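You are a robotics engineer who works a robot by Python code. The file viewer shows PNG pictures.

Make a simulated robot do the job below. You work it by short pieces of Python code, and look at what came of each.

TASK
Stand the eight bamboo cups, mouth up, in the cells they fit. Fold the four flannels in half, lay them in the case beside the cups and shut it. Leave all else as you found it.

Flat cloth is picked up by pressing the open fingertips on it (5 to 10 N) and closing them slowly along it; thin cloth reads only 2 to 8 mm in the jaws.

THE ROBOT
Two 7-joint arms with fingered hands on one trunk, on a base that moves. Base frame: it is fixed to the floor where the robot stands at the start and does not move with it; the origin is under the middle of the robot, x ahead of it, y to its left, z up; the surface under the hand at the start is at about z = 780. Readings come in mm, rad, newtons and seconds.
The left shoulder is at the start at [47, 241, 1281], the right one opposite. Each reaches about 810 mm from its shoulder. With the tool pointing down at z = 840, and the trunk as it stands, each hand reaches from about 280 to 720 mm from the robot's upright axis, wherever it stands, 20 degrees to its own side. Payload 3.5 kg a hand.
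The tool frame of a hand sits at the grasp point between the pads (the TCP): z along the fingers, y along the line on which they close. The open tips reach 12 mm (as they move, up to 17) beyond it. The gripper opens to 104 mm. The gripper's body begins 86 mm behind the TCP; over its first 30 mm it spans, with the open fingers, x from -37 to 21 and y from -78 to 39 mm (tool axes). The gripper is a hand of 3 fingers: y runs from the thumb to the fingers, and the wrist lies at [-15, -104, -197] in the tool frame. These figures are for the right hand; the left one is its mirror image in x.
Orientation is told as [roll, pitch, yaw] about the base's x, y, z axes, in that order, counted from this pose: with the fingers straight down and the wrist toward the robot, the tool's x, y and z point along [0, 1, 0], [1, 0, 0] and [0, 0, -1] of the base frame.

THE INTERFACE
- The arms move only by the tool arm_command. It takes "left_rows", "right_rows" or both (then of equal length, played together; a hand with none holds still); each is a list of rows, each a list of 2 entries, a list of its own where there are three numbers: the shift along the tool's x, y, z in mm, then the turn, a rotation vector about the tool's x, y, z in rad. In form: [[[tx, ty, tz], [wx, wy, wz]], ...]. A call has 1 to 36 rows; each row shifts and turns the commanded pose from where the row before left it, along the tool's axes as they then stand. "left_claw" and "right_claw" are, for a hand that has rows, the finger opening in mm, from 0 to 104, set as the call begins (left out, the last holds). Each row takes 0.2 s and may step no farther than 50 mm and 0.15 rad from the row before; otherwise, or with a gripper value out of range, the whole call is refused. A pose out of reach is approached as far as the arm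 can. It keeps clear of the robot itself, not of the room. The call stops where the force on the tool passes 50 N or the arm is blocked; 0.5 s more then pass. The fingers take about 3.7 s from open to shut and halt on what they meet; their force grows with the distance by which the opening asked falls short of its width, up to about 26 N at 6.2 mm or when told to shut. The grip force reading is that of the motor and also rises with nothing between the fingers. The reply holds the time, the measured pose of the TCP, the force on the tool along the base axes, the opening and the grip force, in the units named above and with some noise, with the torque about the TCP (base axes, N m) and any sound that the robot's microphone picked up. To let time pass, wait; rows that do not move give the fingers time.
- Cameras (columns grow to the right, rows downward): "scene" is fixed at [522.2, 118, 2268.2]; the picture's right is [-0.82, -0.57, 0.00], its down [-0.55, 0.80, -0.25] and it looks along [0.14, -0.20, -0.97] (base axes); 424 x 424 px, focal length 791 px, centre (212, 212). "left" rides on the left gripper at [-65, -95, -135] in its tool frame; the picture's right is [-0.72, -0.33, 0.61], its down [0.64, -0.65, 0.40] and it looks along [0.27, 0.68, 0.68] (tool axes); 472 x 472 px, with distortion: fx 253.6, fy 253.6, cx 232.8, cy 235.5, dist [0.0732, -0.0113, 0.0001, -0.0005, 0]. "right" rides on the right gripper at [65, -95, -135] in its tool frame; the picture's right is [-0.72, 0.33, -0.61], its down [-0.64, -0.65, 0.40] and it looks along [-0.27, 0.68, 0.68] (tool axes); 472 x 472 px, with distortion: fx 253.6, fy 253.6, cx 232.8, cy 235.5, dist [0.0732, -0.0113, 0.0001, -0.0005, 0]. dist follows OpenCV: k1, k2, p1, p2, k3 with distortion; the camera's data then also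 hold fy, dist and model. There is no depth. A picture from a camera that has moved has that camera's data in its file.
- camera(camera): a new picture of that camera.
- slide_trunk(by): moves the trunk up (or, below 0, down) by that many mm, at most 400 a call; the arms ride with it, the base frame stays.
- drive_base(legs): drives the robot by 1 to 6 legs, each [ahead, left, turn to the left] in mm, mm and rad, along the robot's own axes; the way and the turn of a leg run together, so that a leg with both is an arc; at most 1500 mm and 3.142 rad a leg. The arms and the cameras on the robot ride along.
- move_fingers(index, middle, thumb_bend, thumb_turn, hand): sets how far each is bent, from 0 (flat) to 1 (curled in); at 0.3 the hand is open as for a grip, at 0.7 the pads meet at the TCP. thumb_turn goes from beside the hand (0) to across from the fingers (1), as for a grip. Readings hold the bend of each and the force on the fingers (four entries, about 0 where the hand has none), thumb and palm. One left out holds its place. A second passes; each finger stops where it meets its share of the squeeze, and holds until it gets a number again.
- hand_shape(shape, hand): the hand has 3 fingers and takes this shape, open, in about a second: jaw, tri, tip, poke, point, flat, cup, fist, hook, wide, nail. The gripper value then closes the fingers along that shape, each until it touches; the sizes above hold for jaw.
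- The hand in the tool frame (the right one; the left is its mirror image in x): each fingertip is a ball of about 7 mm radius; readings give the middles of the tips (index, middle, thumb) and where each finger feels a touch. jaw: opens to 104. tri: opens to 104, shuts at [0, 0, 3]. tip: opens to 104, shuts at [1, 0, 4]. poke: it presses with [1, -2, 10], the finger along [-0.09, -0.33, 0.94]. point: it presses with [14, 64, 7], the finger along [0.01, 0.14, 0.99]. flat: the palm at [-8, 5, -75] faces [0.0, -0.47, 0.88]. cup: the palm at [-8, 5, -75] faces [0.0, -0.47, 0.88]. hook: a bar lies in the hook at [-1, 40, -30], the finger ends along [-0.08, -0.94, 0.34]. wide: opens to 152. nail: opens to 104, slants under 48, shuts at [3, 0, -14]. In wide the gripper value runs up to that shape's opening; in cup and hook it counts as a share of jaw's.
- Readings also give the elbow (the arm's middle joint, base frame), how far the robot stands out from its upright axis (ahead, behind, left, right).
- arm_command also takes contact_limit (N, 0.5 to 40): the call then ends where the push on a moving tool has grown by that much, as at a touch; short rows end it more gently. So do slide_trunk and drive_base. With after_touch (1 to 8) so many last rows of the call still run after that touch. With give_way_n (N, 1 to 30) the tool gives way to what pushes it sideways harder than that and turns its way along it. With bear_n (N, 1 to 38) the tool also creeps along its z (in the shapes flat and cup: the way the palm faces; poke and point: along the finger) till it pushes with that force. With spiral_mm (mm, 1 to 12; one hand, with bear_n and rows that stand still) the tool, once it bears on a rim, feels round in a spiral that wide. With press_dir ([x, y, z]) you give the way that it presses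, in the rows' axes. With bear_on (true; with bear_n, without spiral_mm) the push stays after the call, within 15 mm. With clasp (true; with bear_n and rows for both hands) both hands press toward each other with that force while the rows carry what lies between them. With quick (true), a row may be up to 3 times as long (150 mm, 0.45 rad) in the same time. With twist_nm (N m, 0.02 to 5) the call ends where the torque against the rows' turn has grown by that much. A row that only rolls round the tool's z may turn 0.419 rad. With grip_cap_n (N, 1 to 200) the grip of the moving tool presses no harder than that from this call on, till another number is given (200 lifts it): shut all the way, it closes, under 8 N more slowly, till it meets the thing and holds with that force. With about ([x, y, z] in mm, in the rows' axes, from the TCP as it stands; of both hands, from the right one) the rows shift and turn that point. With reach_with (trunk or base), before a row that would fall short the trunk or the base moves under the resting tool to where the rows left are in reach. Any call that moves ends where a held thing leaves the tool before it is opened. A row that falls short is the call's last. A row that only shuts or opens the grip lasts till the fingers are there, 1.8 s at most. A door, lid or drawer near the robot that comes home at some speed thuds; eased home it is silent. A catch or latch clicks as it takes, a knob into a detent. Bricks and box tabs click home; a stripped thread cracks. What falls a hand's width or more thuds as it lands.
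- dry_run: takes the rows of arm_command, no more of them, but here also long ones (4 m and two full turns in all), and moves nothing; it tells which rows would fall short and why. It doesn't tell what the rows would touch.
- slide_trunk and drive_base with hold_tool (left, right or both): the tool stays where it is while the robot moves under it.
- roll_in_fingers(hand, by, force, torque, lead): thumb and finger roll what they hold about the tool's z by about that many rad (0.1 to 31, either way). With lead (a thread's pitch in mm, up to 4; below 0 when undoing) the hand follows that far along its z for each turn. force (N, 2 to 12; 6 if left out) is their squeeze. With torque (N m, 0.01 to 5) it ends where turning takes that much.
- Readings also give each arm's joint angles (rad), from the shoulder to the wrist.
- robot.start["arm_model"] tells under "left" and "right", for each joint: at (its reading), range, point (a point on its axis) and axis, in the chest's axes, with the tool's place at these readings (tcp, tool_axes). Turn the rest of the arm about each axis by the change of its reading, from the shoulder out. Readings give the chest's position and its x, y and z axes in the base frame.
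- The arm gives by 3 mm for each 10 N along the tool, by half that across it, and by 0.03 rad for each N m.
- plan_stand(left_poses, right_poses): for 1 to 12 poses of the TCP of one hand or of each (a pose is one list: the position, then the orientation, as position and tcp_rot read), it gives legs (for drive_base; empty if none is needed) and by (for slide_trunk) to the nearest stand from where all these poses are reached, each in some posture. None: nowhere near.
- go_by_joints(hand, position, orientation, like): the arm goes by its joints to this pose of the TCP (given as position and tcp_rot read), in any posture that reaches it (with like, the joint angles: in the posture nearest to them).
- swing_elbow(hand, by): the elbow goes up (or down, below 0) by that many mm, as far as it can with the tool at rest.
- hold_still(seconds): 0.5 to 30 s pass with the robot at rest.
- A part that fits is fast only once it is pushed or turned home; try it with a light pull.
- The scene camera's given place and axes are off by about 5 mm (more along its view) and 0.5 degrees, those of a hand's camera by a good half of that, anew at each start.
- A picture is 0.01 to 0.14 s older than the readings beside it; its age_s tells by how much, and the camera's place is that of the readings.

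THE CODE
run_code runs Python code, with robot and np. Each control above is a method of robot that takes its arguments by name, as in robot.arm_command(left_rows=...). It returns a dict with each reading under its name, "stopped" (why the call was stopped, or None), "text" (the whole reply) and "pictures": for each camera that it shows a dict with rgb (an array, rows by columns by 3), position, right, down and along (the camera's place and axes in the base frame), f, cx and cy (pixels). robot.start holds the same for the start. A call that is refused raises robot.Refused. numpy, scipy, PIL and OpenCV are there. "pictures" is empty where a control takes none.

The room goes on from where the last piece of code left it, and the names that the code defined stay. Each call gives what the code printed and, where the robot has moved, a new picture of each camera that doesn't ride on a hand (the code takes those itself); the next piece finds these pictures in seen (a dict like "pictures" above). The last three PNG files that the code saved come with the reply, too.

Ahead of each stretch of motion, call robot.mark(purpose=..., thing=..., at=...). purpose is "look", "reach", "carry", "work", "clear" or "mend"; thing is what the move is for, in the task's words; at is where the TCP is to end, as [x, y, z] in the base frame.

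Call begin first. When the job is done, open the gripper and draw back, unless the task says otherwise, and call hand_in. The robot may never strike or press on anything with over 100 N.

Request:
begin()

```text
The code runs in /workdir/runs/start0.
time_s: 0.0
left_position: [528.4, 237.1, 1276.6]
left_tcp_rot: [0.0, 0.002, 0.0]
left_force: [0.0, 0.0, 0.0]
left_moment: [0.0, 0.0, 0.0]
left_gripper_width: 103.7
left_grip_force: 0.0
left_shape: jaw
left_bend: [0.3, 0.3, 0.3, 0.97]
left_finger forces: [0.0, 0.0, 0.0, 0.0, 0.0, 0.0]
left_fingertips: [[-5.9, 57.8, 3.1], [11.0, 59.2, 3.6], [0.4, -58.7, 1.4]]
left_joint angles: [1.792, 0.789, -1.114, 1.71, 1.241, -1.702, 0.82]
left_elbow: [273.0, 436.0, 1327.0]
right_position: [529.1, -204.0, 1258.7]
right_tcp_rot: [0.0, 0.002, 0.0]
right_force: [0.0, 0.0, 0.0]
right_moment: [0.0, 0.0, 0.0]
right_gripper_width: 103.6
right_grip_force: 0.1
right_shape: jaw
right_bend: [0.3, 0.3, 0.3, 0.97]
right_finger forces: [0.0, 0.1, 0.1, 0.1, 0.0, 0.0]
right_fingertips: [[6.3, 57.4, 2.7], [-11.1, 59.4, 4.0], [0.1, -59.3, 1.8]]
right_joint angles: [1.756, 0.724, -1.124, 1.744, 1.194, -1.703, 0.906]
right_elbow: [287.0, -421.0, 1320.0]
trunk travel left (down, up): [-376.0, 378.0]
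robot x, y, heading: [-3.9, -1.2, -0.002]
stands out: [600.0, 240.0, 510.0, 500.0]
chest position: [26.9, 0.0, 1282.1]
chest axes: [[0.9972, 0.0, -0.0746], [0.0, 1.0, 0.0], [0.0746, 0.0, 0.9972]]
at 0 s; pictures: scene
```

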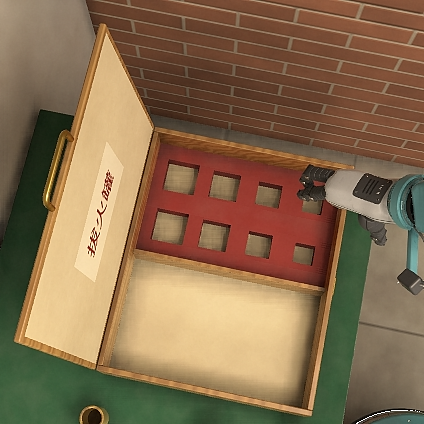

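```python
from PIL import Image
import json
def save(p,name,s=2):
    im=Image.fromarray(p['rgb']); im=im.resize((im.width*s,im.height*s),Image.LANCZOS); im.save(name)
P={}
for c in ['scene','left','right']:
    r=robot.camera(camera=c); p=r['pictures'][c]; P[c]=p
    print(c,{k:v for k,v in p.items() if k!='rgb'})
    save(p,c+'0.png')
print(robot.start.keys())
print(robot.start['arm_model'])
print(robot.start['text'])
```

```text
scene {'position': array([ 522.2,  118. , 2268.2]), 'right': array([-0.8209, -0.5711,  0.    ]), 'down': array([-0.5536,  0.7958, -0.2454]), 'along': array([ 0.1402, -0.2015, -0.9694]), 'f': 791.2, 'cx': 212.0, 'cy': 212.0, 'age_s': 0.096}
left {'position': array([ 433.8,  172.6, 1411.3]), 'right': array([-0.3263, -0.7197, -0.6127]), 'down': array([-0.6539,  0.64  , -0.4035]), 'along': array([ 0.6826,  0.269 , -0.6795]), 'f': 253.6, 'cx': 232.8, 'cy': 235.5, 'fy': 253.6, 'dist': array([ 0.0732, -0.0113,  0.0001, -0.0005,  0.    ]), 'model': 'radial', 'age_s': 0.076}
right {'position': array([ 434.5, -139.1, 1394.7]), 'right': array([ 0.3272, -0.7189,  0.6133]), 'down': array([-0.6535, -0.6409, -0.4026]), 'along': array([ 0.6826, -0.269 , -0.6796]), 'f': 253.6, 'cx': 232.8, 'cy': 235.5, 'fy': 253.6, 'dist': array([ 0.0732, -0.0113,  0.0001, -0.0005,  0.    ]), 'model': 'radial', 'age_s': 0.093}
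dict_keys(['stopped', 'text', 'time_s', 'left_position', 'left_tcp_rot', 'left_force', 'left_moment', 'left_gripper_width', 'left_grip_force', 'left_shape', 'left_bend', 'left_finger forces', 'left_fingertips', 'left_joint angles', 'left_elbow', 'right_position', 'right_tcp_rot', 'right_force', 'right_moment', 'right_gripper_width', 'right_grip_force', 'right_shape', 'right_bend', 'right_finger forces', 'right_fingertips', 'right_joint angles', 'right_elbow', 'trunk travel left (down, up)', 'robot x, y, heading', 'stands out', 'chest position', 'chest axes', 'pictures', 'arm_model'])
{'left': {'at': [1.79228, 0.78906, -1.11404, 1.7113, 1.24023, -1.70082, 0.82065], 'range': [[-1.15192, 2.96706], [-0.40143, 2.56563], [-2.56563, 2.56563], [0.03491, 2.51327], [-2.86234, 2.86234], [-2.00713, 2.00713], [-3.00197, 3.00197]], 'point': [[20.0, 173.5, 0.0], [20.0, 240.5, 0.0], [82.2, 304.7, 14.0], [242.4, 436.4, 63.0], [301.7, 389.4, 118.1], [381.8, 252.1, 220.9], [418.1, 252.1, 179.5]], 'axis': [[0.0, -1.0, 0.0], [-0.2196, 0.0, 0.9756], [-0.6873, -0.7097, -0.1547], [0.5025, -0.3107, -0.8068], [-0.4231, 0.7254, -0.5429], [-0.5501, -0.6818, -0.4823], [-0.659, -0.0004, 0.7521]], 'slides': [False, False, False, False, False, False, False], 'tcp': [500.5, 237.1, 31.9], 'tool_axes': [[-0.0002, 1.0, 0.0003], [0.9973, 0.0002, 0.0736], [0.0736, 0.0003, -0.9973]]}, 'right': {'at': [1.75528, 0.72361, -1.12417, 1.74428, 1.19415, -1.70414, 0.90635], 'range': [[-1.15192, 2.96706], [-0.40143, 2.56563], [-2.56563, 2.56563], [0.03491, 2.51327], [-2.86234, 2.86234], [-2.00713, 2.00713], [-3.00197, 3.00197]], 'point': [[20.0, -173.5, 0.0], [20.0, -240.5, 0.0], [86.7, -300.4, 12.4], [256.8, -420.8, 56.8], [313.4, -366.7, 108.1], [384.0, -219.0, 203.2], [420.2, -219.1, 161.8]], 'axis': [[0.0, -1.0, 0.0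], [0.1834, 0.0, -0.983], [0.7367, -0.6621, 0.1374], [-0.4466, -0.3237, 0.8341], [0.373, 0.78, 0.5024], [0.592, -0.617, 0.5184], [0.6585, -0.0005, -0.7526]], 'slides': [False, False, False, False, False, False, False], 'tcp': [502.5, -204.0, 14.1], 'tool_axes': [[0.0008, 1.0, -0.0001], [0.9973, -0.0007, 0.0729], [0.0729, -0.0001, -0.9973]]}}
time_s: 0.0
left_position: [528.4, 237.1, 1276.6]
left_tcp_rot: [0.0, 0.002, 0.0]
left_force: [0.0, 0.0, 0.0]
left_moment: [0.0, 0.0, 0.0]
left_gripper_width: 103.7
left_grip_force: 0.0
left_shape: jaw
left_bend: [0.3, 0.3, 0.3, 0.97]
left_finger forces: [0.0, 0.0, 0.0, 0.0, 0.0, 0.0]
left_fingertips: [[-5.9, 57.8, 3.1], [11.0, 59.2, 3.6], [0.4, -58.7, 1.4]]
left_joint angles: [1.792, 0.789, -1.114, 1.71, 1.241, -1.702, 0.82]
left_elbow: [273.0, 436.0, 1327.0]
right_position: [529.1, -204.0, 1258.7]
right_tcp_rot: [0.0, 0.002, 0.0]
right_force: [0.0, 0.0, 0.0]
right_moment: [0.0, 0.0, 0.0]
right_gripper_width: 103.6
right_grip_force: 0.1
right_shape: jaw
right_bend: [0.3, 0.3, 0.3, 0.97]
right_finger forces: [0.0, 0.1, 0.1, 0.1, 0.0, 0.0]
right_fingertips: [[6.3, 57.4, 2.7], [-11.1, 59.4, 4.0], [0.1, -59.3, 1.8]]
right_joint angles: [1.756, 0.724, -1.124, 1.744, 1.194, -1.703, 0.906]
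right_elbow: [287.0, -421.0, 1320.0]
trunk travel left (down, up): [-376.0, 378.0]
robot x, y, heading: [-3.9, -1.2, -0.002]
stands out: [600.0, 240.0, 510.0, 500.0]
chest position: [26.9, 0.0, 1282.1]
chest axes: [[0.9972, 0.0, -0.0746], [0.0, 1.0, 0.0], [0.0746, 0.0, 0.9972]]
at 0 s; pictures: scene0.png, left0.png, right0.png
```

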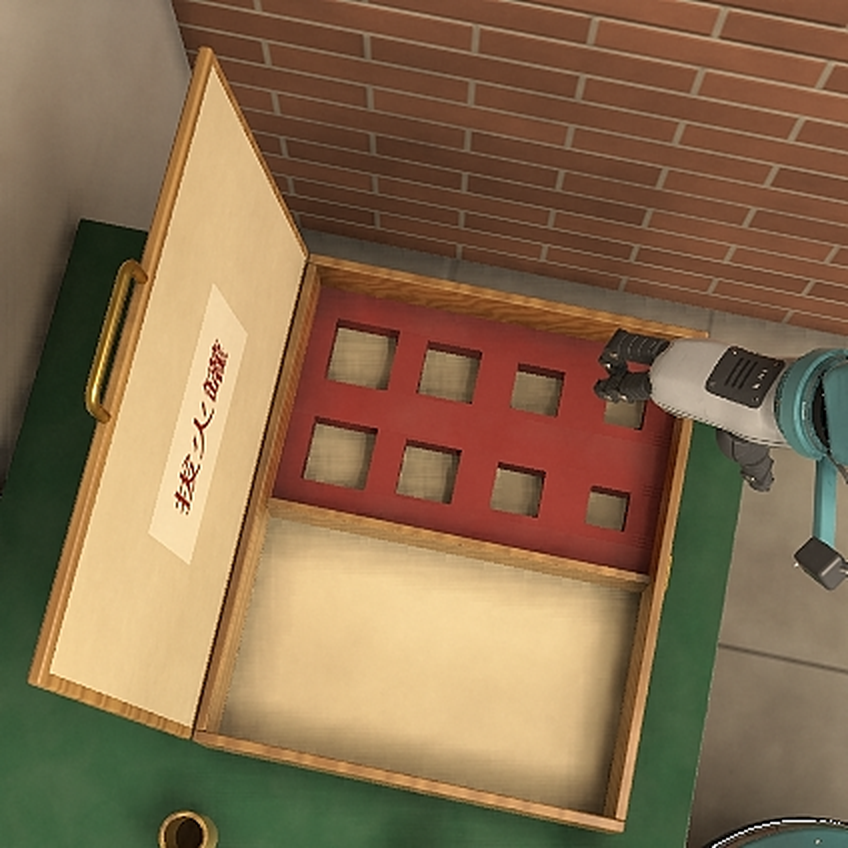

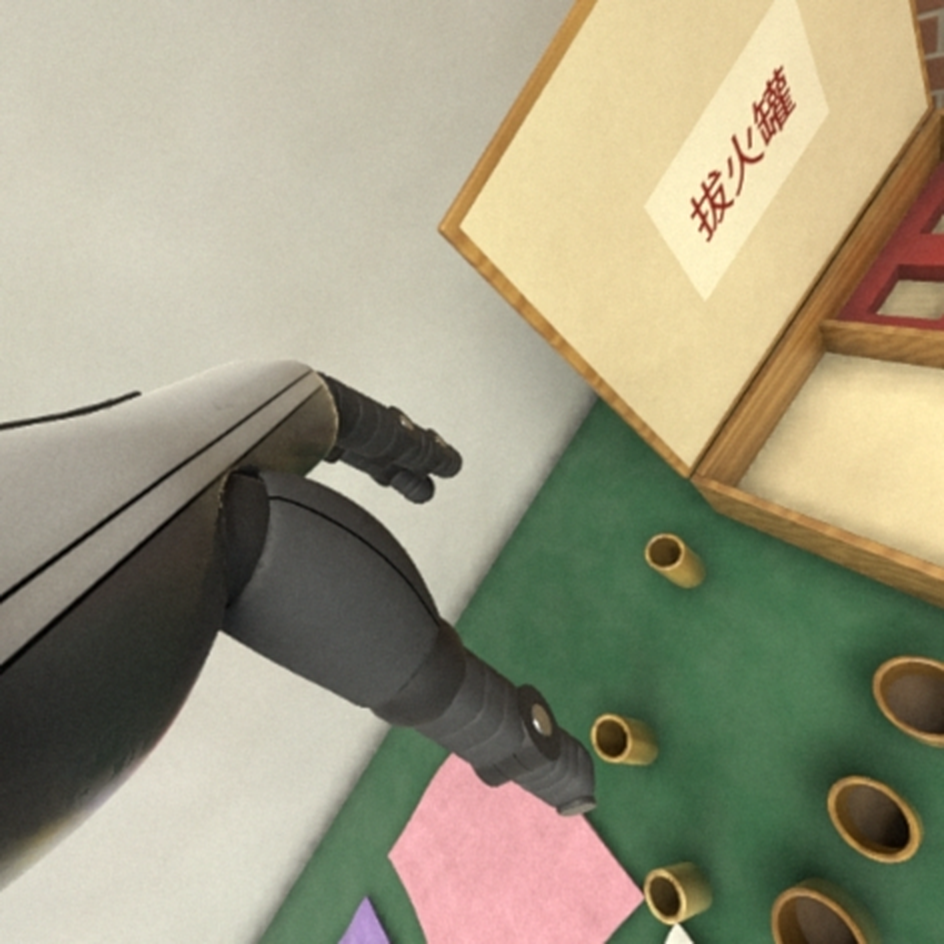

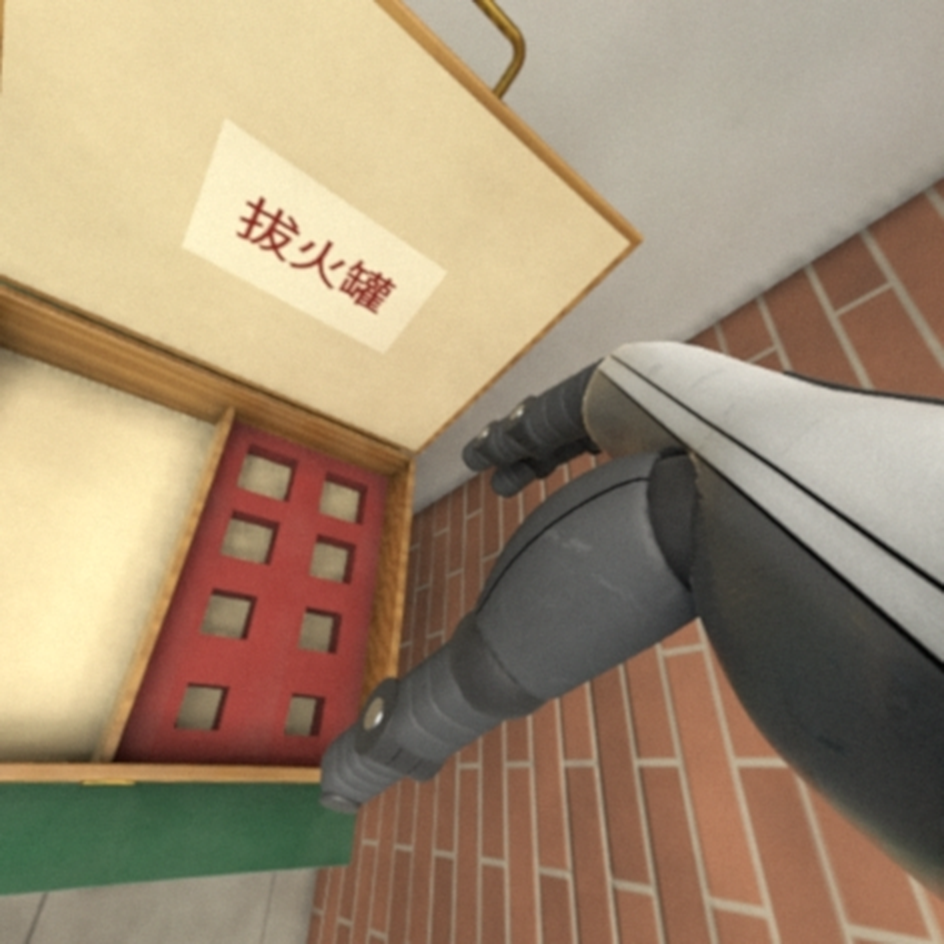

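```python
import cv2
from PIL import ImageDraw
from scipy.spatial.transform import Rotation as Rot
def proj(p,X):
    X=np.asarray(X,float); d=X-p['position']
    x=d@p['right']; y=d@p['down']; z=d@p['along']
    z=np.where(np.abs(z)<1e-6,1e-6,z)
    x=x/z;y=y/z
    if 'dist' in p:
        k1,k2,p1,p2,k3=p['dist']; r2=x*x+y*y
        f=1+k1*r2+k2*r2*r2+k3*r2**3
        bad=r2>3.2
        x,y=x*f+2*p1*x*y+p2*(r2+2*x*x), y*f+p1*(r2+2*y*y)+2*p2*x*y
        x=np.where(bad,1e3,x)
    u=p['f']*x+p['cx']; v=p.get('fy',p['f'])*y+p['cy']
    u=np.where(z<=0,-1e4,u)
    return np.stack([u,v],-1)
def ray(p,u,v):
    x=(u-p['cx'])/p['f']; y=(v-p['cy'])/p.get('fy',p['f'])
    if 'dist' in p:
        K=np.eye(3)
        q=cv2.undistortPointsIter(np.array([[[x,y]]],float),K,np.array(p['dist'],float),None,None,(3,100,1e-10))[0,0]; x,y=q
    d=p['right']*x+p['down']*y+p['along']; return d/np.linalg.norm(d)
def hit(p,u,v,z):
    d=ray(p,u,v); t=(z-p['position'][2])/d[2]; return p['position']+t*d
def tri(obs):
    A=np.zeros((3,3));b=np.zeros(3)
    for p,u,v in obs:
        d=ray(p,u,v); M=np.eye(3)-np.outer(d,d); A+=M; b+=M@p['position']
    X=np.linalg.solve(A,b)
    return X,[float(np.linalg.norm(np.cross(X-p['position'],ray(p,u,v)))) for p,u,v in obs]
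def ortho(p,z,xr,yr,s=1.0,grid=100,name=None):
    # up = +x, left = +y ; s px per mm
    H=int((xr[1]-xr[0])*s);W=int((yr[1]-yr[0])*s)
    xs=xr[1]-(np.arange(H)+.5)/s; ys=yr[1]-(np.arange(W)+.5)/s
    X=np.stack(list(np.meshgrid(xs,ys,indexing='ij'))+[np.full((H,W),z)],-1)
    uv=proj(p,X).astype(np.float32)
    im=cv2.remap(p['rgb'],uv[...,0],uv[...,1],cv2.INTER_CUBIC)
    I=Image.fromarray(im)
    if grid:
        D=ImageDraw.Draw(I,'RGBA')
        for x in range(int(np.ceil(xr[0]/grid))*grid,int(xr[1])+1,grid):
            r=(xr[1]-x)*s; D.line([(0,r),(W,r)],fill=(255,255,255,70)); D.text((2,r),str(x),fill=(0,255,255,255))
        for y in range(int(np.ceil(yr[0]/grid))*grid,int(yr[1])+1,grid):
            c=(yr[1]-y)*s; D.line([(c,0),(c,H)],fill=(255,255,255,70)); D.text((c+2,2),str(y),fill=(0,255,255,255))
    if name: I.save(name)
    return I
ortho(P['scene'],780,(200,1300),(-700,400),0.9,name='o1.png')
ortho(P['left'],780,(200,1300),(-300,900),0.8,name='o2.png')
ortho(P['right'],780,(200,1300),(-700,400),0.9,name='o3.png')
```

```text
at 0 s; pictures: o1.png, o2.png, o3.png
```

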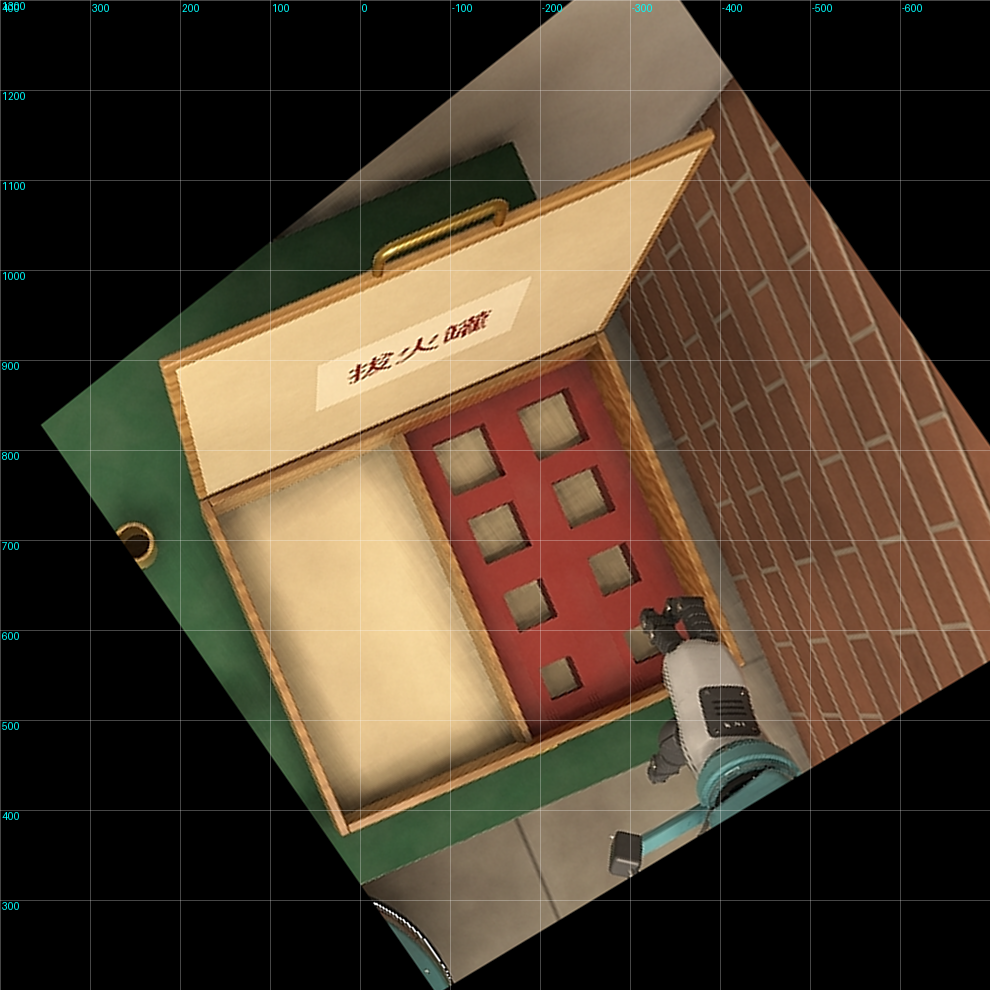

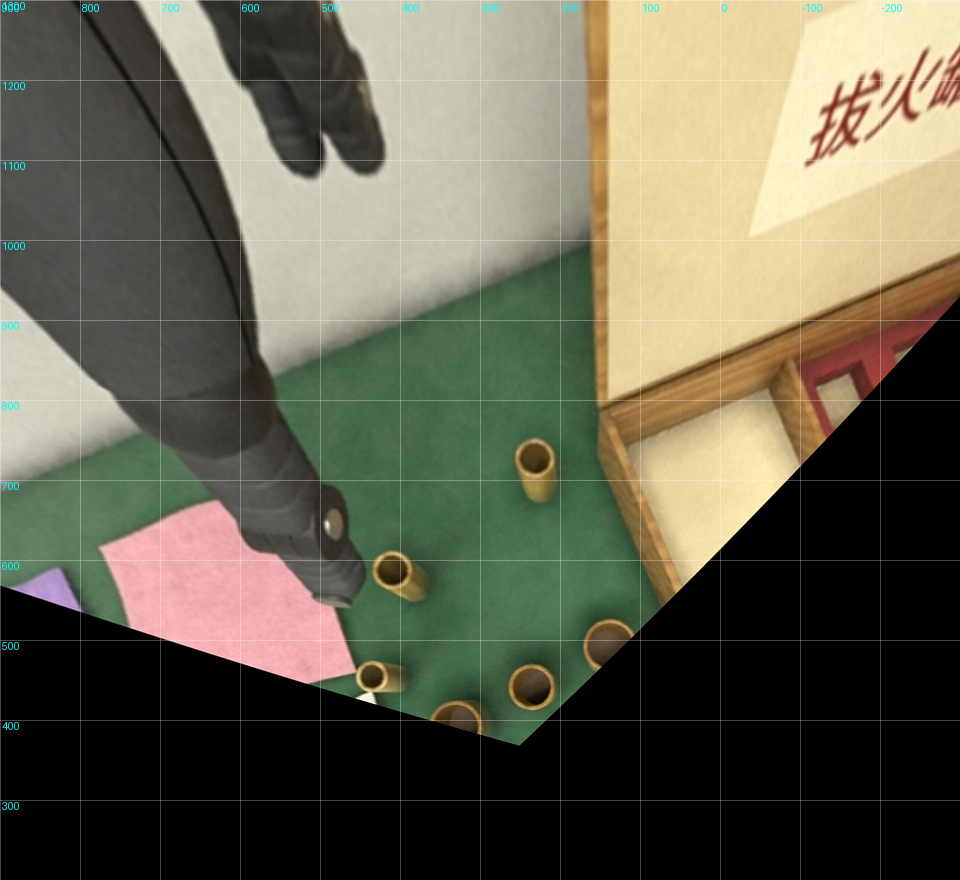

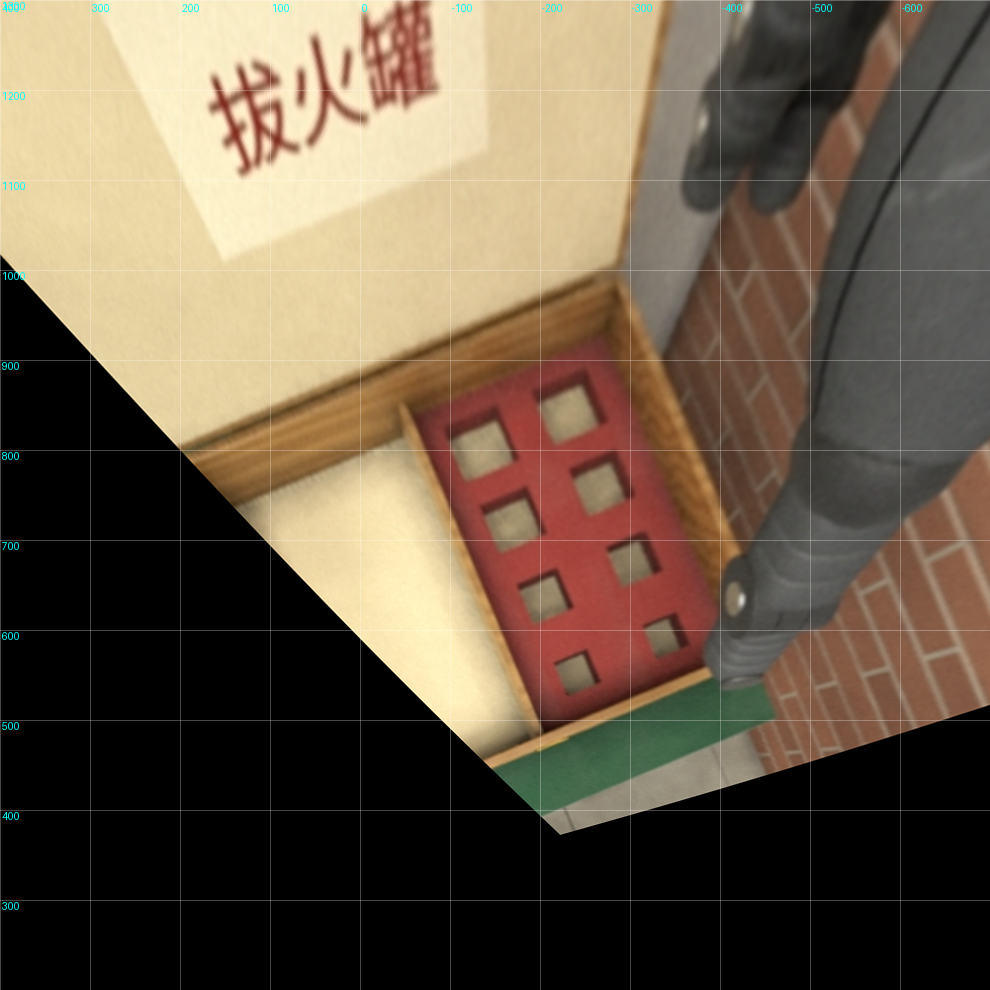

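```python
def crop(p,box,s=6,name=None,step=10):
    x0,y0,x1,y1=box
    rgb=p['rgb'] if isinstance(p,dict) else p
    im=Image.fromarray(rgb).crop(box).resize(((x1-x0)*s,(y1-y0)*s),Image.BICUBIC)
    D=ImageDraw.Draw(im,'RGBA')
    for x in range(int(np.ceil(x0/step))*step,x1,step):
        c=(x-x0+.5)*s; D.line([(c,0),(c,8)],fill=(0,255,255,255)); 
        if x%(2*step)==0: D.text((c+2,8),str(x),fill=(0,255,255,255))
    for y in range(int(np.ceil(y0/step))*step,y1,step):
        c=(y-y0+.5)*s; D.line([(0,c),(8,c)],fill=(0,255,255,255)); 
        if y%(2*step)==0: D.text((10,c-4),str(y),fill=(0,255,255,255))
    if name: im.save(name)
    return im
def avgpic(c,n=6):
    ps=[robot.camera(camera=c)['pictures'][c] for i in range(n)]
    p=dict(ps[-1]); p['rgb']=np.mean([q['rgb'].astype(float) for q in ps],0).round().astype(np.uint8)
    for k in ['position','right','down','along']:
        p[k]=np.mean([q[k] for q in ps],0)
    return p
for c in ['scene','left','right']: P[c]=avgpic(c)
P0=dict(P)
crop(P['scene'],(120,110,370,310),4,'c1.png')
crop(P['right'],(30,190,230,410),5,'c2.png')
crop(P['left'],(272,252,472,472),5,'c3.png')
```

```text
at 0 s; pictures: c1.png, c2.png, c3.png
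```

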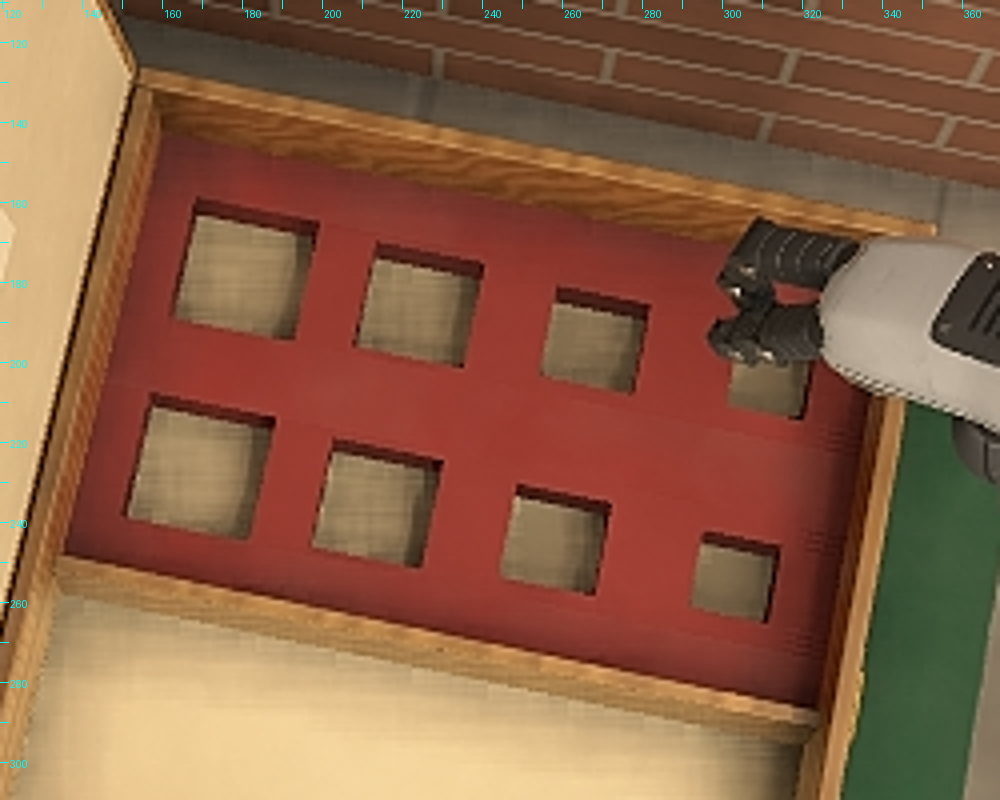

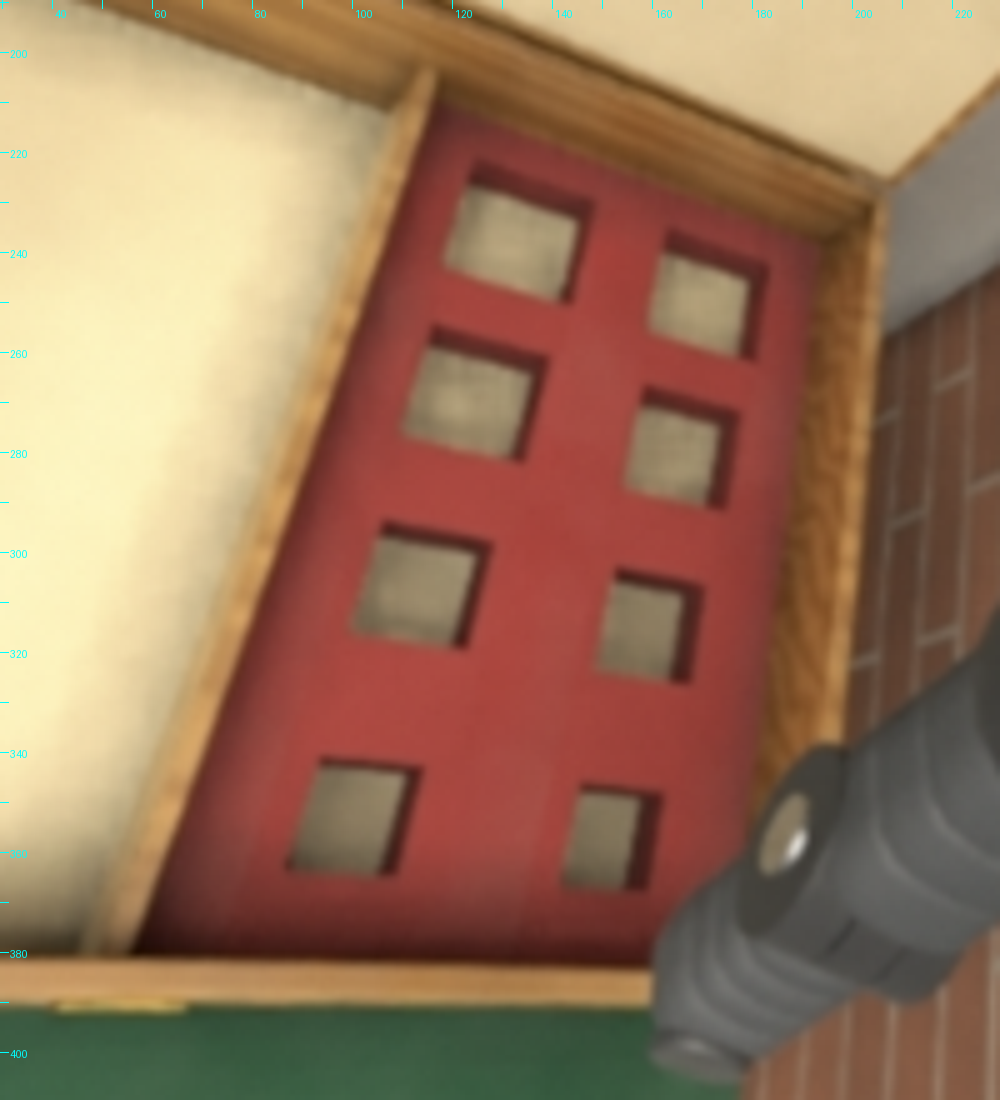

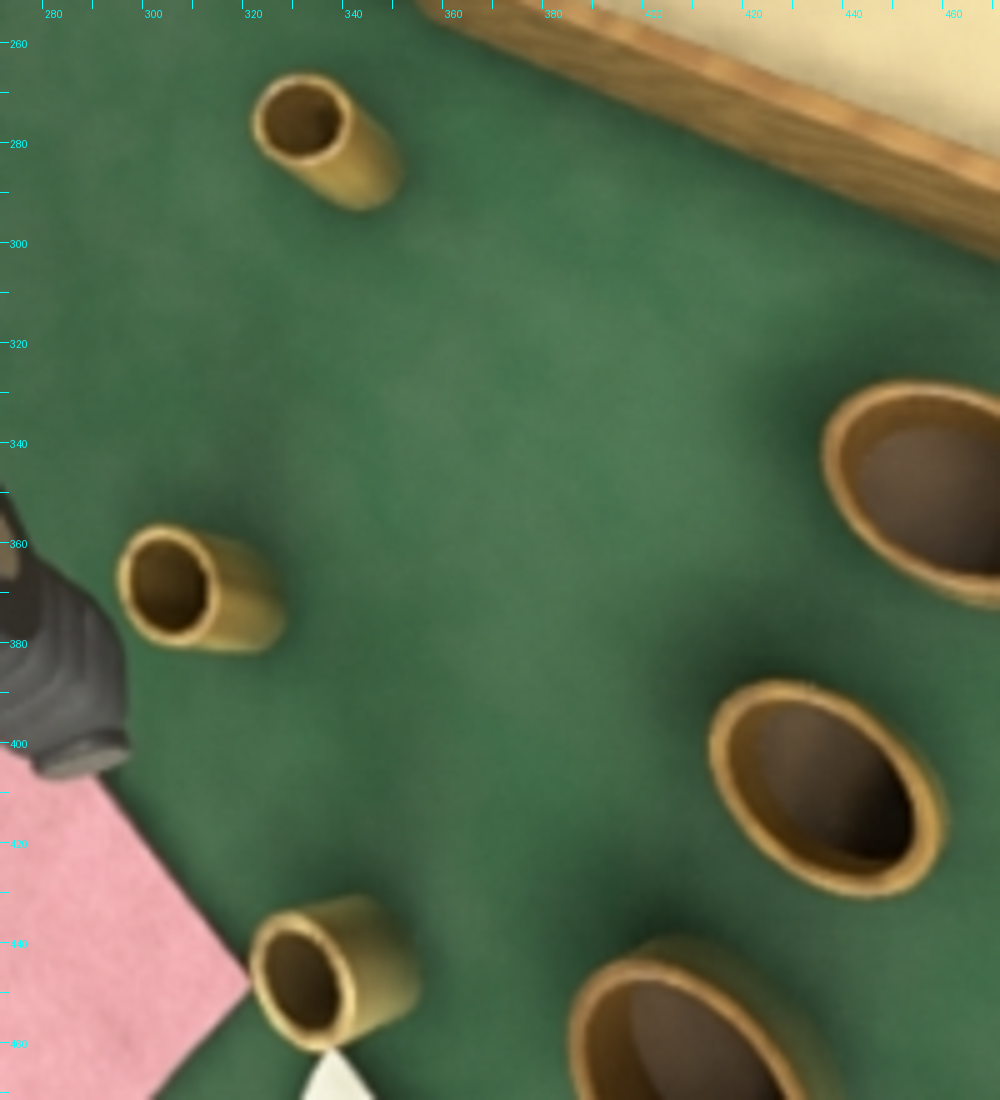

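```python
np.set_printoptions(precision=1,suppress=True,linewidth=150)
S={'A1':[(196,198),(320,221),(296,340),(172,318)],'A2':[(377,241),(485,262),(464,368),(354,347)],'A3':[(557,286),(651,304),(634,395),(539,376)],
'B1':[(151,393),(276,417),(250,540),(125,516)],'B2':[(333,438),(444,460),(422,568),(311,547)],'B3':[(516,483),(612,502),(595,596),(499,578)],'B4':[(704,532),(781,547),(768,623),(690,608)]}
Rr={'B1':[(472,159),(594,203),(571,305),(441,266)],'A1':[(667,228),(768,265),(755,362),(647,329)],'B2':[(432,324),(550,357),(525,463),(400,435)],'A2':[(644,385),(740,411),(725,510),(622,487)],
'B3':[(383,520),(493,542),(467,650),(351,633)],'A3':[(615,567),(704,586),(690,685),(594,671)],'B4':[(319,757),(424,767),(396,877),(286,872)],'A4':[(580,783),(663,792),(648,890),(560,886)]}
sp=lambda c:(c[0]/4-.5+120,c[1]/4-.5+110)
rp=lambda c:(c[0]/5-.5+30,c[1]/5-.5+190)
for k in S:
    Xs=[]
    for i in range(4):
        X,e=tri([(P['scene'],*sp(S[k][i])),(P['right'],*rp(Rr[k][(i+1)%4]))]); Xs.append(X)
    Xs=np.array(Xs); print(k,Xs.mean(0),np.linalg.norm(Xs-np.roll(Xs,1,0),axis=1),np.round(e,1),Xs[:,2])
for z in (800,810,820):
  print(z)
  for k in S:
    a=np.array([hit(P['scene'],*sp(c),z) for c in S[k]]); b=np.array([hit(P['right'],*rp(c),z) for c in Rr[k]])
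    print(k,a.mean(0),np.linalg.norm(a-np.roll(a,1,0),axis=1).mean().round(1),b.mean(0),np.linalg.norm(b-np.roll(b,1,0),axis=1).mean().round(1))
# lid corners, rim corners
print('lid tip right',tri([(P['scene'],102.5,23),(P['right'],321,120)]))
print('lid tip left',tri([(P['scene'],14,341),(P['left'],219,114.5)]))
print('hinge right',tri([(P['scene'],155,127),(P['right'],207,227)]))
print('hinge left',tri([(P['scene'],96.5,369),(P['left'],346,240)]))
print('cup',tri([(P['scene'],93.5,418),(P['left'],332,275)]))
print('divider far',tri([(P['scene'],135,250),(P['left'],412,162),(P['right'],115.5,203)]))
print('wall',hit(P['scene'],160,118,0),hit(P['scene'],420,166,0))
```

```text
A1 [ 823.4 -218.   812.6] [61.1 61.9 59.7 60.5] [10.2 10.2] [811.4 815.3 811.7 812. ]
A2 [ 744.2 -251.3  812.3] [51.7 53.4 51.7 53.8] [10.6 10.6] [814.8 816.8 809.3 808.3]
A3 [ 664.4 -284.7  812.8] [43.8 46.9 43.4 46.7] [10.4 10.4] [812.6 820.5 810.7 807.3]
B1 [ 788.  -126.3  803.5] [61.7 61.3 60.9 60.3] [8.8 8.8] [804.2 805.6 800.7 803.4]
B2 [ 709.1 -160.6  799.6] [53.9 54.2 53.1 53.6] [9. 9.] [802.6 802.8 794.2 798.6]
B3 [ 630.2 -196.1  790.9] [46.2 46.9 45.5 46.8] [9.2 9.2] [794.1 794.8 784.9 789.9]
B4 [ 549.4 -232.9  777.6] [38.8 39.1 41.7 42.6] [8.6 8.6] [791.6 784.2 759.4 775.5]
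800
A1 [ 824.  -210.7  800. ] 61.3 [ 835.  -229.9  800. ] 62.2
A2 [ 744.8 -244.2  800. ] 54.0 [ 753.1 -264.3  800. ] 54.6
A3 [ 665.4 -277.6  800. ] 46.2 [ 670.6 -298.9  800. ] 46.5
B1 [ 785.1 -118.4  800. ] 61.1 [ 794.5 -134.5  800. ] 62.4
B2 [ 705.6 -151.8  800. ] 53.8 [ 713.1 -169.3  800. ] 55.1
B3 [ 626.3 -185.4  800. ] 46.4 [ 631.1 -203.8  800. ] 46.5
B4 [ 546.2 -218.9  800. ] 37.2 [ 548.8 -238.2  800. ] 38.8
810
A1 [ 822.  -208.5  810. ] 60.9 [ 828.2 -228.3  810. ] 61.1
A2 [ 743.3 -241.7  810. ] 53.6 [ 747.8 -262.2  810. ] 53.7
A3 [ 664.4 -274.9  810. ] 45.9 [ 666.6 -296.2  810. ] 45.7
B1 [ 783.3 -116.8  810. ] 60.7 [ 788.4 -134.5  810. ] 61.3
B2 [ 704.3 -150.   810. ] 53.4 [ 708.5 -168.7  810. ] 54.1
B3 [ 625.6 -183.3  810. ] 46.1 [ 627.8 -202.7  810. ] 45.7
B4 [ 546.  -216.6  810. ] 36.9 [ 546.9 -236.5  810. ] 38.2
820
A1 [ 819.9 -206.2  820. ] 60.4 [ 821.5 -226.8  820. ] 60.1
A2 [ 741.8 -239.2  820. ] 53.2 [ 742.4 -260.1  820. ] 52.8
A3 [ 663.4 -272.2  820. ] 45.5 [ 662.6 -293.5  820. ] 44.9
B1 [ 781.5 -115.2  820. ] 60.2 [ 782.4 -134.6  820. ] 60.3
B2 [ 703.1 -148.1  820. ] 53.0 [ 703.8 -168.2  820. ] 53.2
B3 [ 624.8 -181.3  820. ] 45.7 [ 624.5 -201.7  820. ] 44.9
B4 [ 545.9 -214.3  820. ] 36.7 [ 545.  -234.8  820. ] 37.5
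lid tip right (array([ 952.1, -239.3, 1253.8]), [8.748901064924643, 8.748901064924906])
lid tip left (array([ 778. ,  182.1, 1255.7]), [7.23060093289767, 7.230600932897715])
hinge right (array([ 903.2, -252.3,  883.4]), [9.000905171161772, 9.000905171161742])
hinge left (array([723.6, 162.1, 889.8]), [9.886779652510828, 9.886779652510736])
cup (array([682.2, 230.9, 878.7]), [9.715243915347049, 9.715243915346983])
divider far (array([801.6, -49.7, 850.5]), [12.048959600311948, 6.345031544156642, 6.4318077975394345])
wall [1149.2 -505.6    0. ] [ 419.1 -826.9    0. ]
at 0 s; pictures: none, as the robot has not moved
```

```python
cs={k:np.array([hit(P['right'],*rp(c),818) for c in Rr[k]]).mean(0) for k in Rr}
d=cs['B1']-cs['B4']+cs['A1']-cs['A4']; print(np.arctan2(d[1],d[0]))
cs2={k:np.array([hit(P['scene'],*sp(c),818) for c in S[k]]).mean(0) for k in S}
d=cs2['B1']-cs2['B4']; print(np.arctan2(d[1],d[0]))
TH=0.398
def T2B(u,v,z=None):
    c,s=np.cos(TH),np.sin(TH)
    if z is None: u,v,z=u[0],u[1],v
    return np.array([c*u-s*v,s*u+c*v,z],float)
def B2T(X):
    X=np.asarray(X,float);c,s=np.cos(TH),np.sin(TH)
    return np.stack([c*X[...,0]+s*X[...,1],-s*X[...,0]+c*X[...,1],X[...,2]],-1)
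for k in cs: print(k,B2T(cs[k]))
for uv in [(332,275),(305,368.5),(332,447.5),(460,350),(437,409),(410,470)]:
    print(uv,B2T(hit(P['left'],*uv,868)))
print('wall',B2T(hit(P['scene'],160,118,0)),B2T(hit(P['scene'],420,166,0)))
print('table edge',B2T(hit(P['right'],0,446,780)),B2T(hit(P['right'],175,431,780)))
for name,pts in {'cells':[(690,-535),(430,-535)],'both':[(690,-535),(430,-535),(720,-45),(660,130),(480,150),(560,200)]}.items():
    poses=[list(T2B(u,v,870))+[0,0,TH] for u,v in pts]
    for h in ['left','right']:
        try:
            r=robot.plan_stand(**{h+'_poses':poses}); print(name,h,r['text'])
        except Exception as e: print(name,h,e)
```

```text
0.3989842555816301
0.39821543562661826
B1 [ 670.2 -427.8  818. ]
A1 [ 670.5 -528.3  818. ]
B2 [ 584.4 -428.3  818. ]
A2 [ 584.4 -528.3  818. ]
B3 [ 498.  -428.4  818. ]
A3 [ 497.6 -528.2  818. ]
B4 [ 411.6 -428.2  818. ]
A4 [ 411.8 -528.4  818. ]
(332, 275) [719.3 -61.4 868. ]
(305, 368.5) [667.5 127.8 868. ]
(332, 447.5) [570.5 191.9 868. ]
(460, 350) [502.4 -53.3 868. ]
(437, 409) [491.7  37.2 868. ]
(410, 470) [485.  128.4 868. ]
wall [ 863.4 -911.5    0. ] [  65.8 -924.7    0. ]
table edge [ 285.7 -337.5  780. ] [ 285.5 -622.7  780. ]
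cells left legs: [[225.0, -300.0, 0.0]]
by: -200.0
cells right legs: [[225.0, 0.0, 0.0]]
by: -100.0
both left legs: [[225.0, -225.0, 0.0], [0.0, 0.0, -0.262]]
by: -100.0
both right legs: [[150.0, 75.0, 0.0], [0.0, 0.0, 0.524]]
by: -100.0
at 0 s; pictures: scene
```

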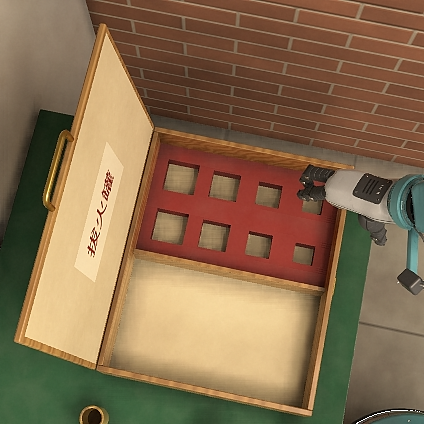

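```python
AM=robot.start['arm_model']
from scipy.optimize import least_squares
def fk(h,q,full=False):
    m=AM[h]; R=np.eye(3); t=np.zeros(3); pts=[]
    for i in range(7):
        a=np.array(m['axis'][i]); a=a/np.linalg.norm(a); p=np.array(m['point'][i])
        pts.append(R@p+t)
        Ri=Rot.from_rotvec(a*(q[i]-m['at'][i])).as_matrix()
        t=R@(p-Ri@p)+t; R=R@Ri
    X=R@np.array(m['tcp'])+t; A=R@np.array(m['tool_axes']).T
    return (X,A,np.array(pts)) if full else (X,A)
R0=np.array([[0,1,0],[1,0,0],[0,0,-1.]]).T
def rpy2R(r): return Rot.from_euler('xyz',r).as_matrix()@R0
def R2rpy(R): return Rot.from_matrix(R@R0.T).as_euler('xyz')
for h in ['left','right']:
    m=AM[h]; pts=np.array(m['point']); print(np.linalg.norm(np.diff(pts,axis=0),axis=1), np.linalg.norm(pts[3]-pts[1]),np.linalg.norm(pts[5]-pts[3]))
    A=np.array(m['tool_axes']); print(A@(pts[5]-m['tcp']),A@(pts[6]-m['tcp']))
# case rim in table frame from the right and left cameras
def hT(p,u,v,z): return B2T(hit(p,u,v,z))
for z in (870,880,890):
    print(z,'R: front in/out',hT(P['right'],100,381.5,z),hT(P['right'],100,390,z),'right in/out',hT(P['right'],197,300,z),hT(P['right'],201.5,300,z),'corner',hT(P['right'],207,227,z),hT(P['right'],203,231,z))
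    print('   S:',[hT(P['scene'],*c,z) for c in [(154,126.5),(353,166),(311.5,415.5),(96.5,369)]])
    print('   L:',hT(P['left'],346,241,z),hT(P['left'],470,289,z))
print(hT(P['left'],356,254,780),hT(P['left'],470,303,780))
```

```text
[ 67.   90.5 213.1  93.6 189.3  55.1] 302.9976402548376 279.87722308183635
[  15.1 -104.5 -197.2] [  15.1  -71.3 -153.3]
[ 67.   90.5 213.1  93.6 189.3  55. ] 302.9992904282121 279.8857624103091
[ -15.1 -104.4 -197.2] [ -15.2  -71.3 -153.3]
870 R: front in/out [ 364.6 -427.2  870. ] [ 353.1 -430.8  870. ] right in/out [ 532.2 -591.3  870. ] [ 534.7 -603.5  870. ] corner [ 743.6 -599.9  870. ] [ 725.4 -588.3  870. ]
   S: [array([ 741.6, -578.9,  870. ]), array([ 364. , -580.1,  870. ]), array([ 359.5, -124. ,  870. ]), array([ 738.4, -123.2,  870. ])]
   L: [ 732.6 -141.9  870. ] [ 527.7 -143.8  870. ]
880 R: front in/out [ 364.3 -424.7  880. ] [ 353.  -428.2  880. ] right in/out [ 528.6 -585.7  880. ] [ 531.1 -597.7  880. ] corner [ 736.  -594.1  880. ] [ 718.2 -582.8  880. ]
   S: [array([ 740.1, -575.5,  880. ]), array([ 365.2, -576.6,  880. ]), array([ 360.7, -123.7,  880. ]), array([ 736.9, -123. ,  880. ])]
   L: [ 727.7 -139.4  880. ] [ 526.6 -141.4  880. ]
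890 R: front in/out [ 364.  -422.2  890. ] [ 352.9 -425.7  890. ] right in/out [ 525.1 -580.1  890. ] [ 527.5 -591.8  890. ] corner [ 728.5 -588.3  890. ] [ 710.9 -577.2  890. ]
   S: [array([ 738.6, -572. ,  890. ]), array([ 366.3, -573.2,  890. ]), array([ 361.9, -123.5,  890. ]), array([ 735.4, -122.8,  890. ])]
   L: [ 722.8 -137.   890. ] [ 525.4 -138.9  890. ]
[ 738.3 -143.2  780. ] [ 528.2 -142.6  780. ]
at 0 s; pictures: none, as the robot has not moved
```

```python
def Rz(a): return Rot.from_euler('z',a).as_matrix()
def Ry(a): return Rot.from_euler('y',a).as_matrix()
def Rx(a): return Rot.from_euler('x',a).as_matrix()
def chest_T(u0,v0,hd,z=1130,bow=0.075,fw=31):
    Rc=Rz(TH+hd)@Ry(bow); return T2B(u0,v0,z)+Rz(TH+hd)@np.array([fw,0,0]),Rc
def ik(h,X,R,chest,q0=None):
    c,Rc=chest; Xc=Rc.T@(X-c); Rt=Rc.T@R
    m=AM[h]; lo,hi=np.array(m['range']).T
    q0=np.array(m['at']) if q0 is None else np.array(q0)
    def f(q):
        x,A=fk(h,q); return np.r_[x-Xc,200*Rot.from_matrix(A@Rt.T).as_rotvec(),0.5*(q-q0)]
    s=least_squares(f,np.clip(q0,lo+.06,hi-.06),bounds=(lo+.05,hi-.05))
    return s.x,np.linalg.norm(s.fun[:6])
def RT(yaw,pitch=0,roll=0): return Rz(TH+yaw)@Ry(pitch)@Rx(roll)@R0
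for (u0,v0,hd) in [(20,50,0.35),(20,20,0.35),(20,50,0.5)]:
    ch=chest_T(u0,v0,hd); print(u0,v0,hd)
    for (u,v,y) in [(670,-528,-.78),(670,-428,-.78),(412,-528,-.78),(412,-428,-.78),(719,-61,0),(667,128,.3),(570,192,.5),(502,-53,0),(485,128,.3),(400,200,.5)]:
        o=[]
        for z in (850,960):
            q,e=ik('right',T2B(u,v,z),RT(y),ch); o.append((np.round(q,1),round(e,1)))
        print('  ',u,v,o)
```

```text
20 50 0.35
   670 -528 [(array([ 1.3,  1.4, -1.4,  1. ,  1.1, -0.9,  0.9]), np.float64(0.0)), (array([ 1.5,  1.5, -1.3,  1. ,  1.1, -1.2,  0.8]), np.float64(0.0))]
   670 -428 [(array([ 1.3,  1.4, -1.4,  1.4,  0.9, -1.1,  1.3]), np.float64(0.0)), (array([ 1.5,  1.5, -1.3,  1.4,  1. , -1.4,  1.1]), np.float64(0.0))]
   412 -528 [(array([ 1.7,  2.3, -1.9,  2. ,  0.9, -1. ,  1. ]), np.float64(0.0)), (array([ 1.9,  2.3, -1.5,  2. ,  1.1, -1.4,  0.8]), np.float64(0.0))]
   412 -428 [(array([ 1.7,  2.3, -1.9,  2.3,  0.7, -1.2,  1.4]), np.float64(0.0)), (array([ 1.8,  2.3, -1.5,  2.4,  1. , -1.5,  1.1]), np.float64(0.0))]
   719 -61 [(array([ 1.3,  0.8, -1.3,  1.4,  0.8, -1.2,  1. ]), np.float64(0.0)), (array([ 1.5,  0.8, -1.2,  1.5,  0.9, -1.4,  0.9]), np.float64(0.0))]
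   667 128 [(array([ 1.4,  0.5, -1.4,  1.3,  0.8, -1.2,  1. ]), np.float64(0.0)), (array([ 1.5,  0.5, -1.3,  1.4,  0.9, -1.4,  0.9]), np.float64(0.0))]
   570 192 [(array([ 1.3,  0.4, -1.4,  1.6,  0.7, -1.3,  1.1]), np.float64(0.0)), (array([ 1.5,  0.4, -1.3,  1.6,  0.9, -1.4,  1. ]), np.float64(0.0))]
   502 -53 [(array([ 1.2,  1.1, -1.4,  2.4,  0.6, -1.6,  1.6]), np.float64(0.0)), (array([ 1.5,  1.1, -1.2,  2.4,  1. , -1.8,  1.5]), np.float64(0.0))]
   485 128 [(array([ 1.3,  0.5, -1.4,  2.1,  0.6, -1.6,  1.5]), np.float64(0.0)), (array([ 1.5,  0.5, -1.3,  2.1,  0.9, -1.8,  1.5]), np.float64(0.0))]
   400 200 [(array([ 1.3,  0.3, -1.5,  2.1,  0.6, -1.7,  1.5]), np.float64(0.0)), (array([ 1.5,  0.3, -1.4,  2.1,  0.9, -1.8,  1.5]), np.float64(0.0))]
20 20 0.35
   670 -528 [(array([ 1.3,  1.4, -1.4,  1.1,  1.1, -0.9,  1. ]), np.float64(0.0)), (array([ 1.5,  1.5, -1.3,  1.2,  1. , -1.2,  0.9]), np.float64(0.0))]
   670 -428 [(array([ 1.3,  1.4, -1.4,  1.4,  0.9, -1.2,  1.4]), np.float64(0.0)), (array([ 1.5,  1.4, -1.3,  1.5,  0.9, -1.4,  1.2]), np.float64(0.0))]
   412 -528 [(array([ 1.7,  2.3, -1.9,  2.1,  0.8, -1. ,  1.1]), np.float64(0.0)), (array([ 1.9,  2.3, -1.5,  2.1,  1. , -1.4,  0.9]), np.float64(0.0))]
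   412 -428 [(array([ 1.6,  2.2, -1.9,  2.4,  0.6, -1.2,  1.5]), np.float64(0.0)), (array([ 1.8,  2.3, -1.5,  2.4,  1. , -1.6,  1.3]), np.float64(0.0))]
   719 -61 [(array([ 1.3,  0.8, -1.3,  1.4,  0.8, -1.2,  1.1]), np.float64(0.0)), (array([ 1.5,  0.8, -1.3,  1.4,  0.9, -1.4,  1. ]), np.float64(0.0))]
   667 128 [(array([ 1.4,  0.4, -1.4,  1.2,  0.8, -1.2,  1. ]), np.float64(0.0)), (array([ 1.6,  0.4, -1.3,  1.3,  0.9, -1.4,  0.9]), np.float64(0.0))]
   570 192 [(array([ 1.3,  0.3, -1.4,  1.5,  0.7, -1.3,  1.1]), np.float64(0.0)), (array([ 1.5,  0.3, -1.3,  1.5,  0.9, -1.4,  1. ]), np.float64(0.0))]
   502 -53 [(array([ 1.2,  1. , -1.4,  2.3,  0.6, -1.6,  1.6]), np.float64(0.0)), (array([ 1.5,  1. , -1.2,  2.4,  1. , -1.8,  1.6]), np.float64(0.0))]
   485 128 [(array([ 1.3,  0.4, -1.4,  2. ,  0.6, -1.6,  1.5]), np.float64(0.0)), (array([ 1.5,  0.4, -1.3,  2. ,  0.9, -1.8,  1.5]), np.float64(0.0))]
   400 200 [(array([ 1.3,  0.2, -1.5,  1.9,  0.6, -1.7,  1.5]), np.float64(0.0)), (array([ 1.5,  0.2, -1.4,  2. ,  0.9, -1.8,  1.5]), np.float64(0.0))]
20 50 0.5
   670 -528 [(array([ 1.4,  1.7, -1.7,  1.1,  1.2, -0.8,  0.9]), np.float64(0.0)), (array([ 1.6,  1.7, -1.4,  1.1,  1.1, -1.2,  0.8]), np.float64(0.0))]
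   670 -428 [(array([ 1.4,  1.7, -1.6,  1.5,  1. , -1. ,  1.3]), np.float64(0.0)), (array([ 1.6,  1.7, -1.4,  1.5,  1. , -1.3,  1.1]), np.float64(0.0))]
   412 -528 [(array([ 1.4,  2.5, -1.9,  2. ,  0.9, -0.7,  1.1]), np.float64(0.0)), (array([ 2.4,  2.5, -1.4,  2. ,  0.8, -1.8,  0.4]), np.float64(0.0))]
   412 -428 [(array([ 1.5,  2.5, -1.9,  2.3,  0.7, -1. ,  1.5]), np.float64(0.0)), (array([ 2.4,  2.5, -1.6,  2.3,  0.8, -2. ,  0.7]), np.float64(5.9))]
   719 -61 [(array([ 1.3,  1.1, -1.3,  1.6,  0.8, -1.2,  1.1]), np.float64(0.0)), (array([ 1.5,  1.1, -1.2,  1.6,  1. , -1.4,  1. ]), np.float64(0.0))]
   667 128 [(array([ 1.3,  0.7, -1.3,  1.5,  0.8, -1.2,  1.1]), np.float64(0.0)), (array([ 1.5,  0.7, -1.3,  1.6,  0.9, -1.4,  1. ]), np.float64(0.0))]
   570 192 [(array([ 1.3,  0.6, -1.4,  1.8,  0.7, -1.3,  1.2]), np.float64(0.0)), (array([ 1.5,  0.6, -1.3,  1.8,  0.9, -1.5,  1.1]), np.float64(0.0))]
   502 -53 [(array([ 0.8,  1.3, -1. ,  2.5,  0.6, -1.6,  1.6]), np.float64(4.7)), (array([ 0.9,  1.2, -0.6,  2.5,  1. , -2. ,  1.4]), np.float64(12.5))]
   485 128 [(array([ 1.2,  0.7, -1.4,  2.2,  0.6, -1.7,  1.6]), np.float64(0.0)), (array([ 1.5,  0.7, -1.3,  2.2,  0.9, -1.8,  1.5]), np.float64(0.0))]
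   400 200 [(array([ 1.2,  0.4, -1.5,  2.2,  0.6, -1.8,  1.6]), np.float64(0.0)), (array([ 1.5,  0.4, -1.3,  2.2,  0.9, -1.9,  1.6]), np.float64(0.0))]
at 0 s; pictures: none, as the robot has not moved
```

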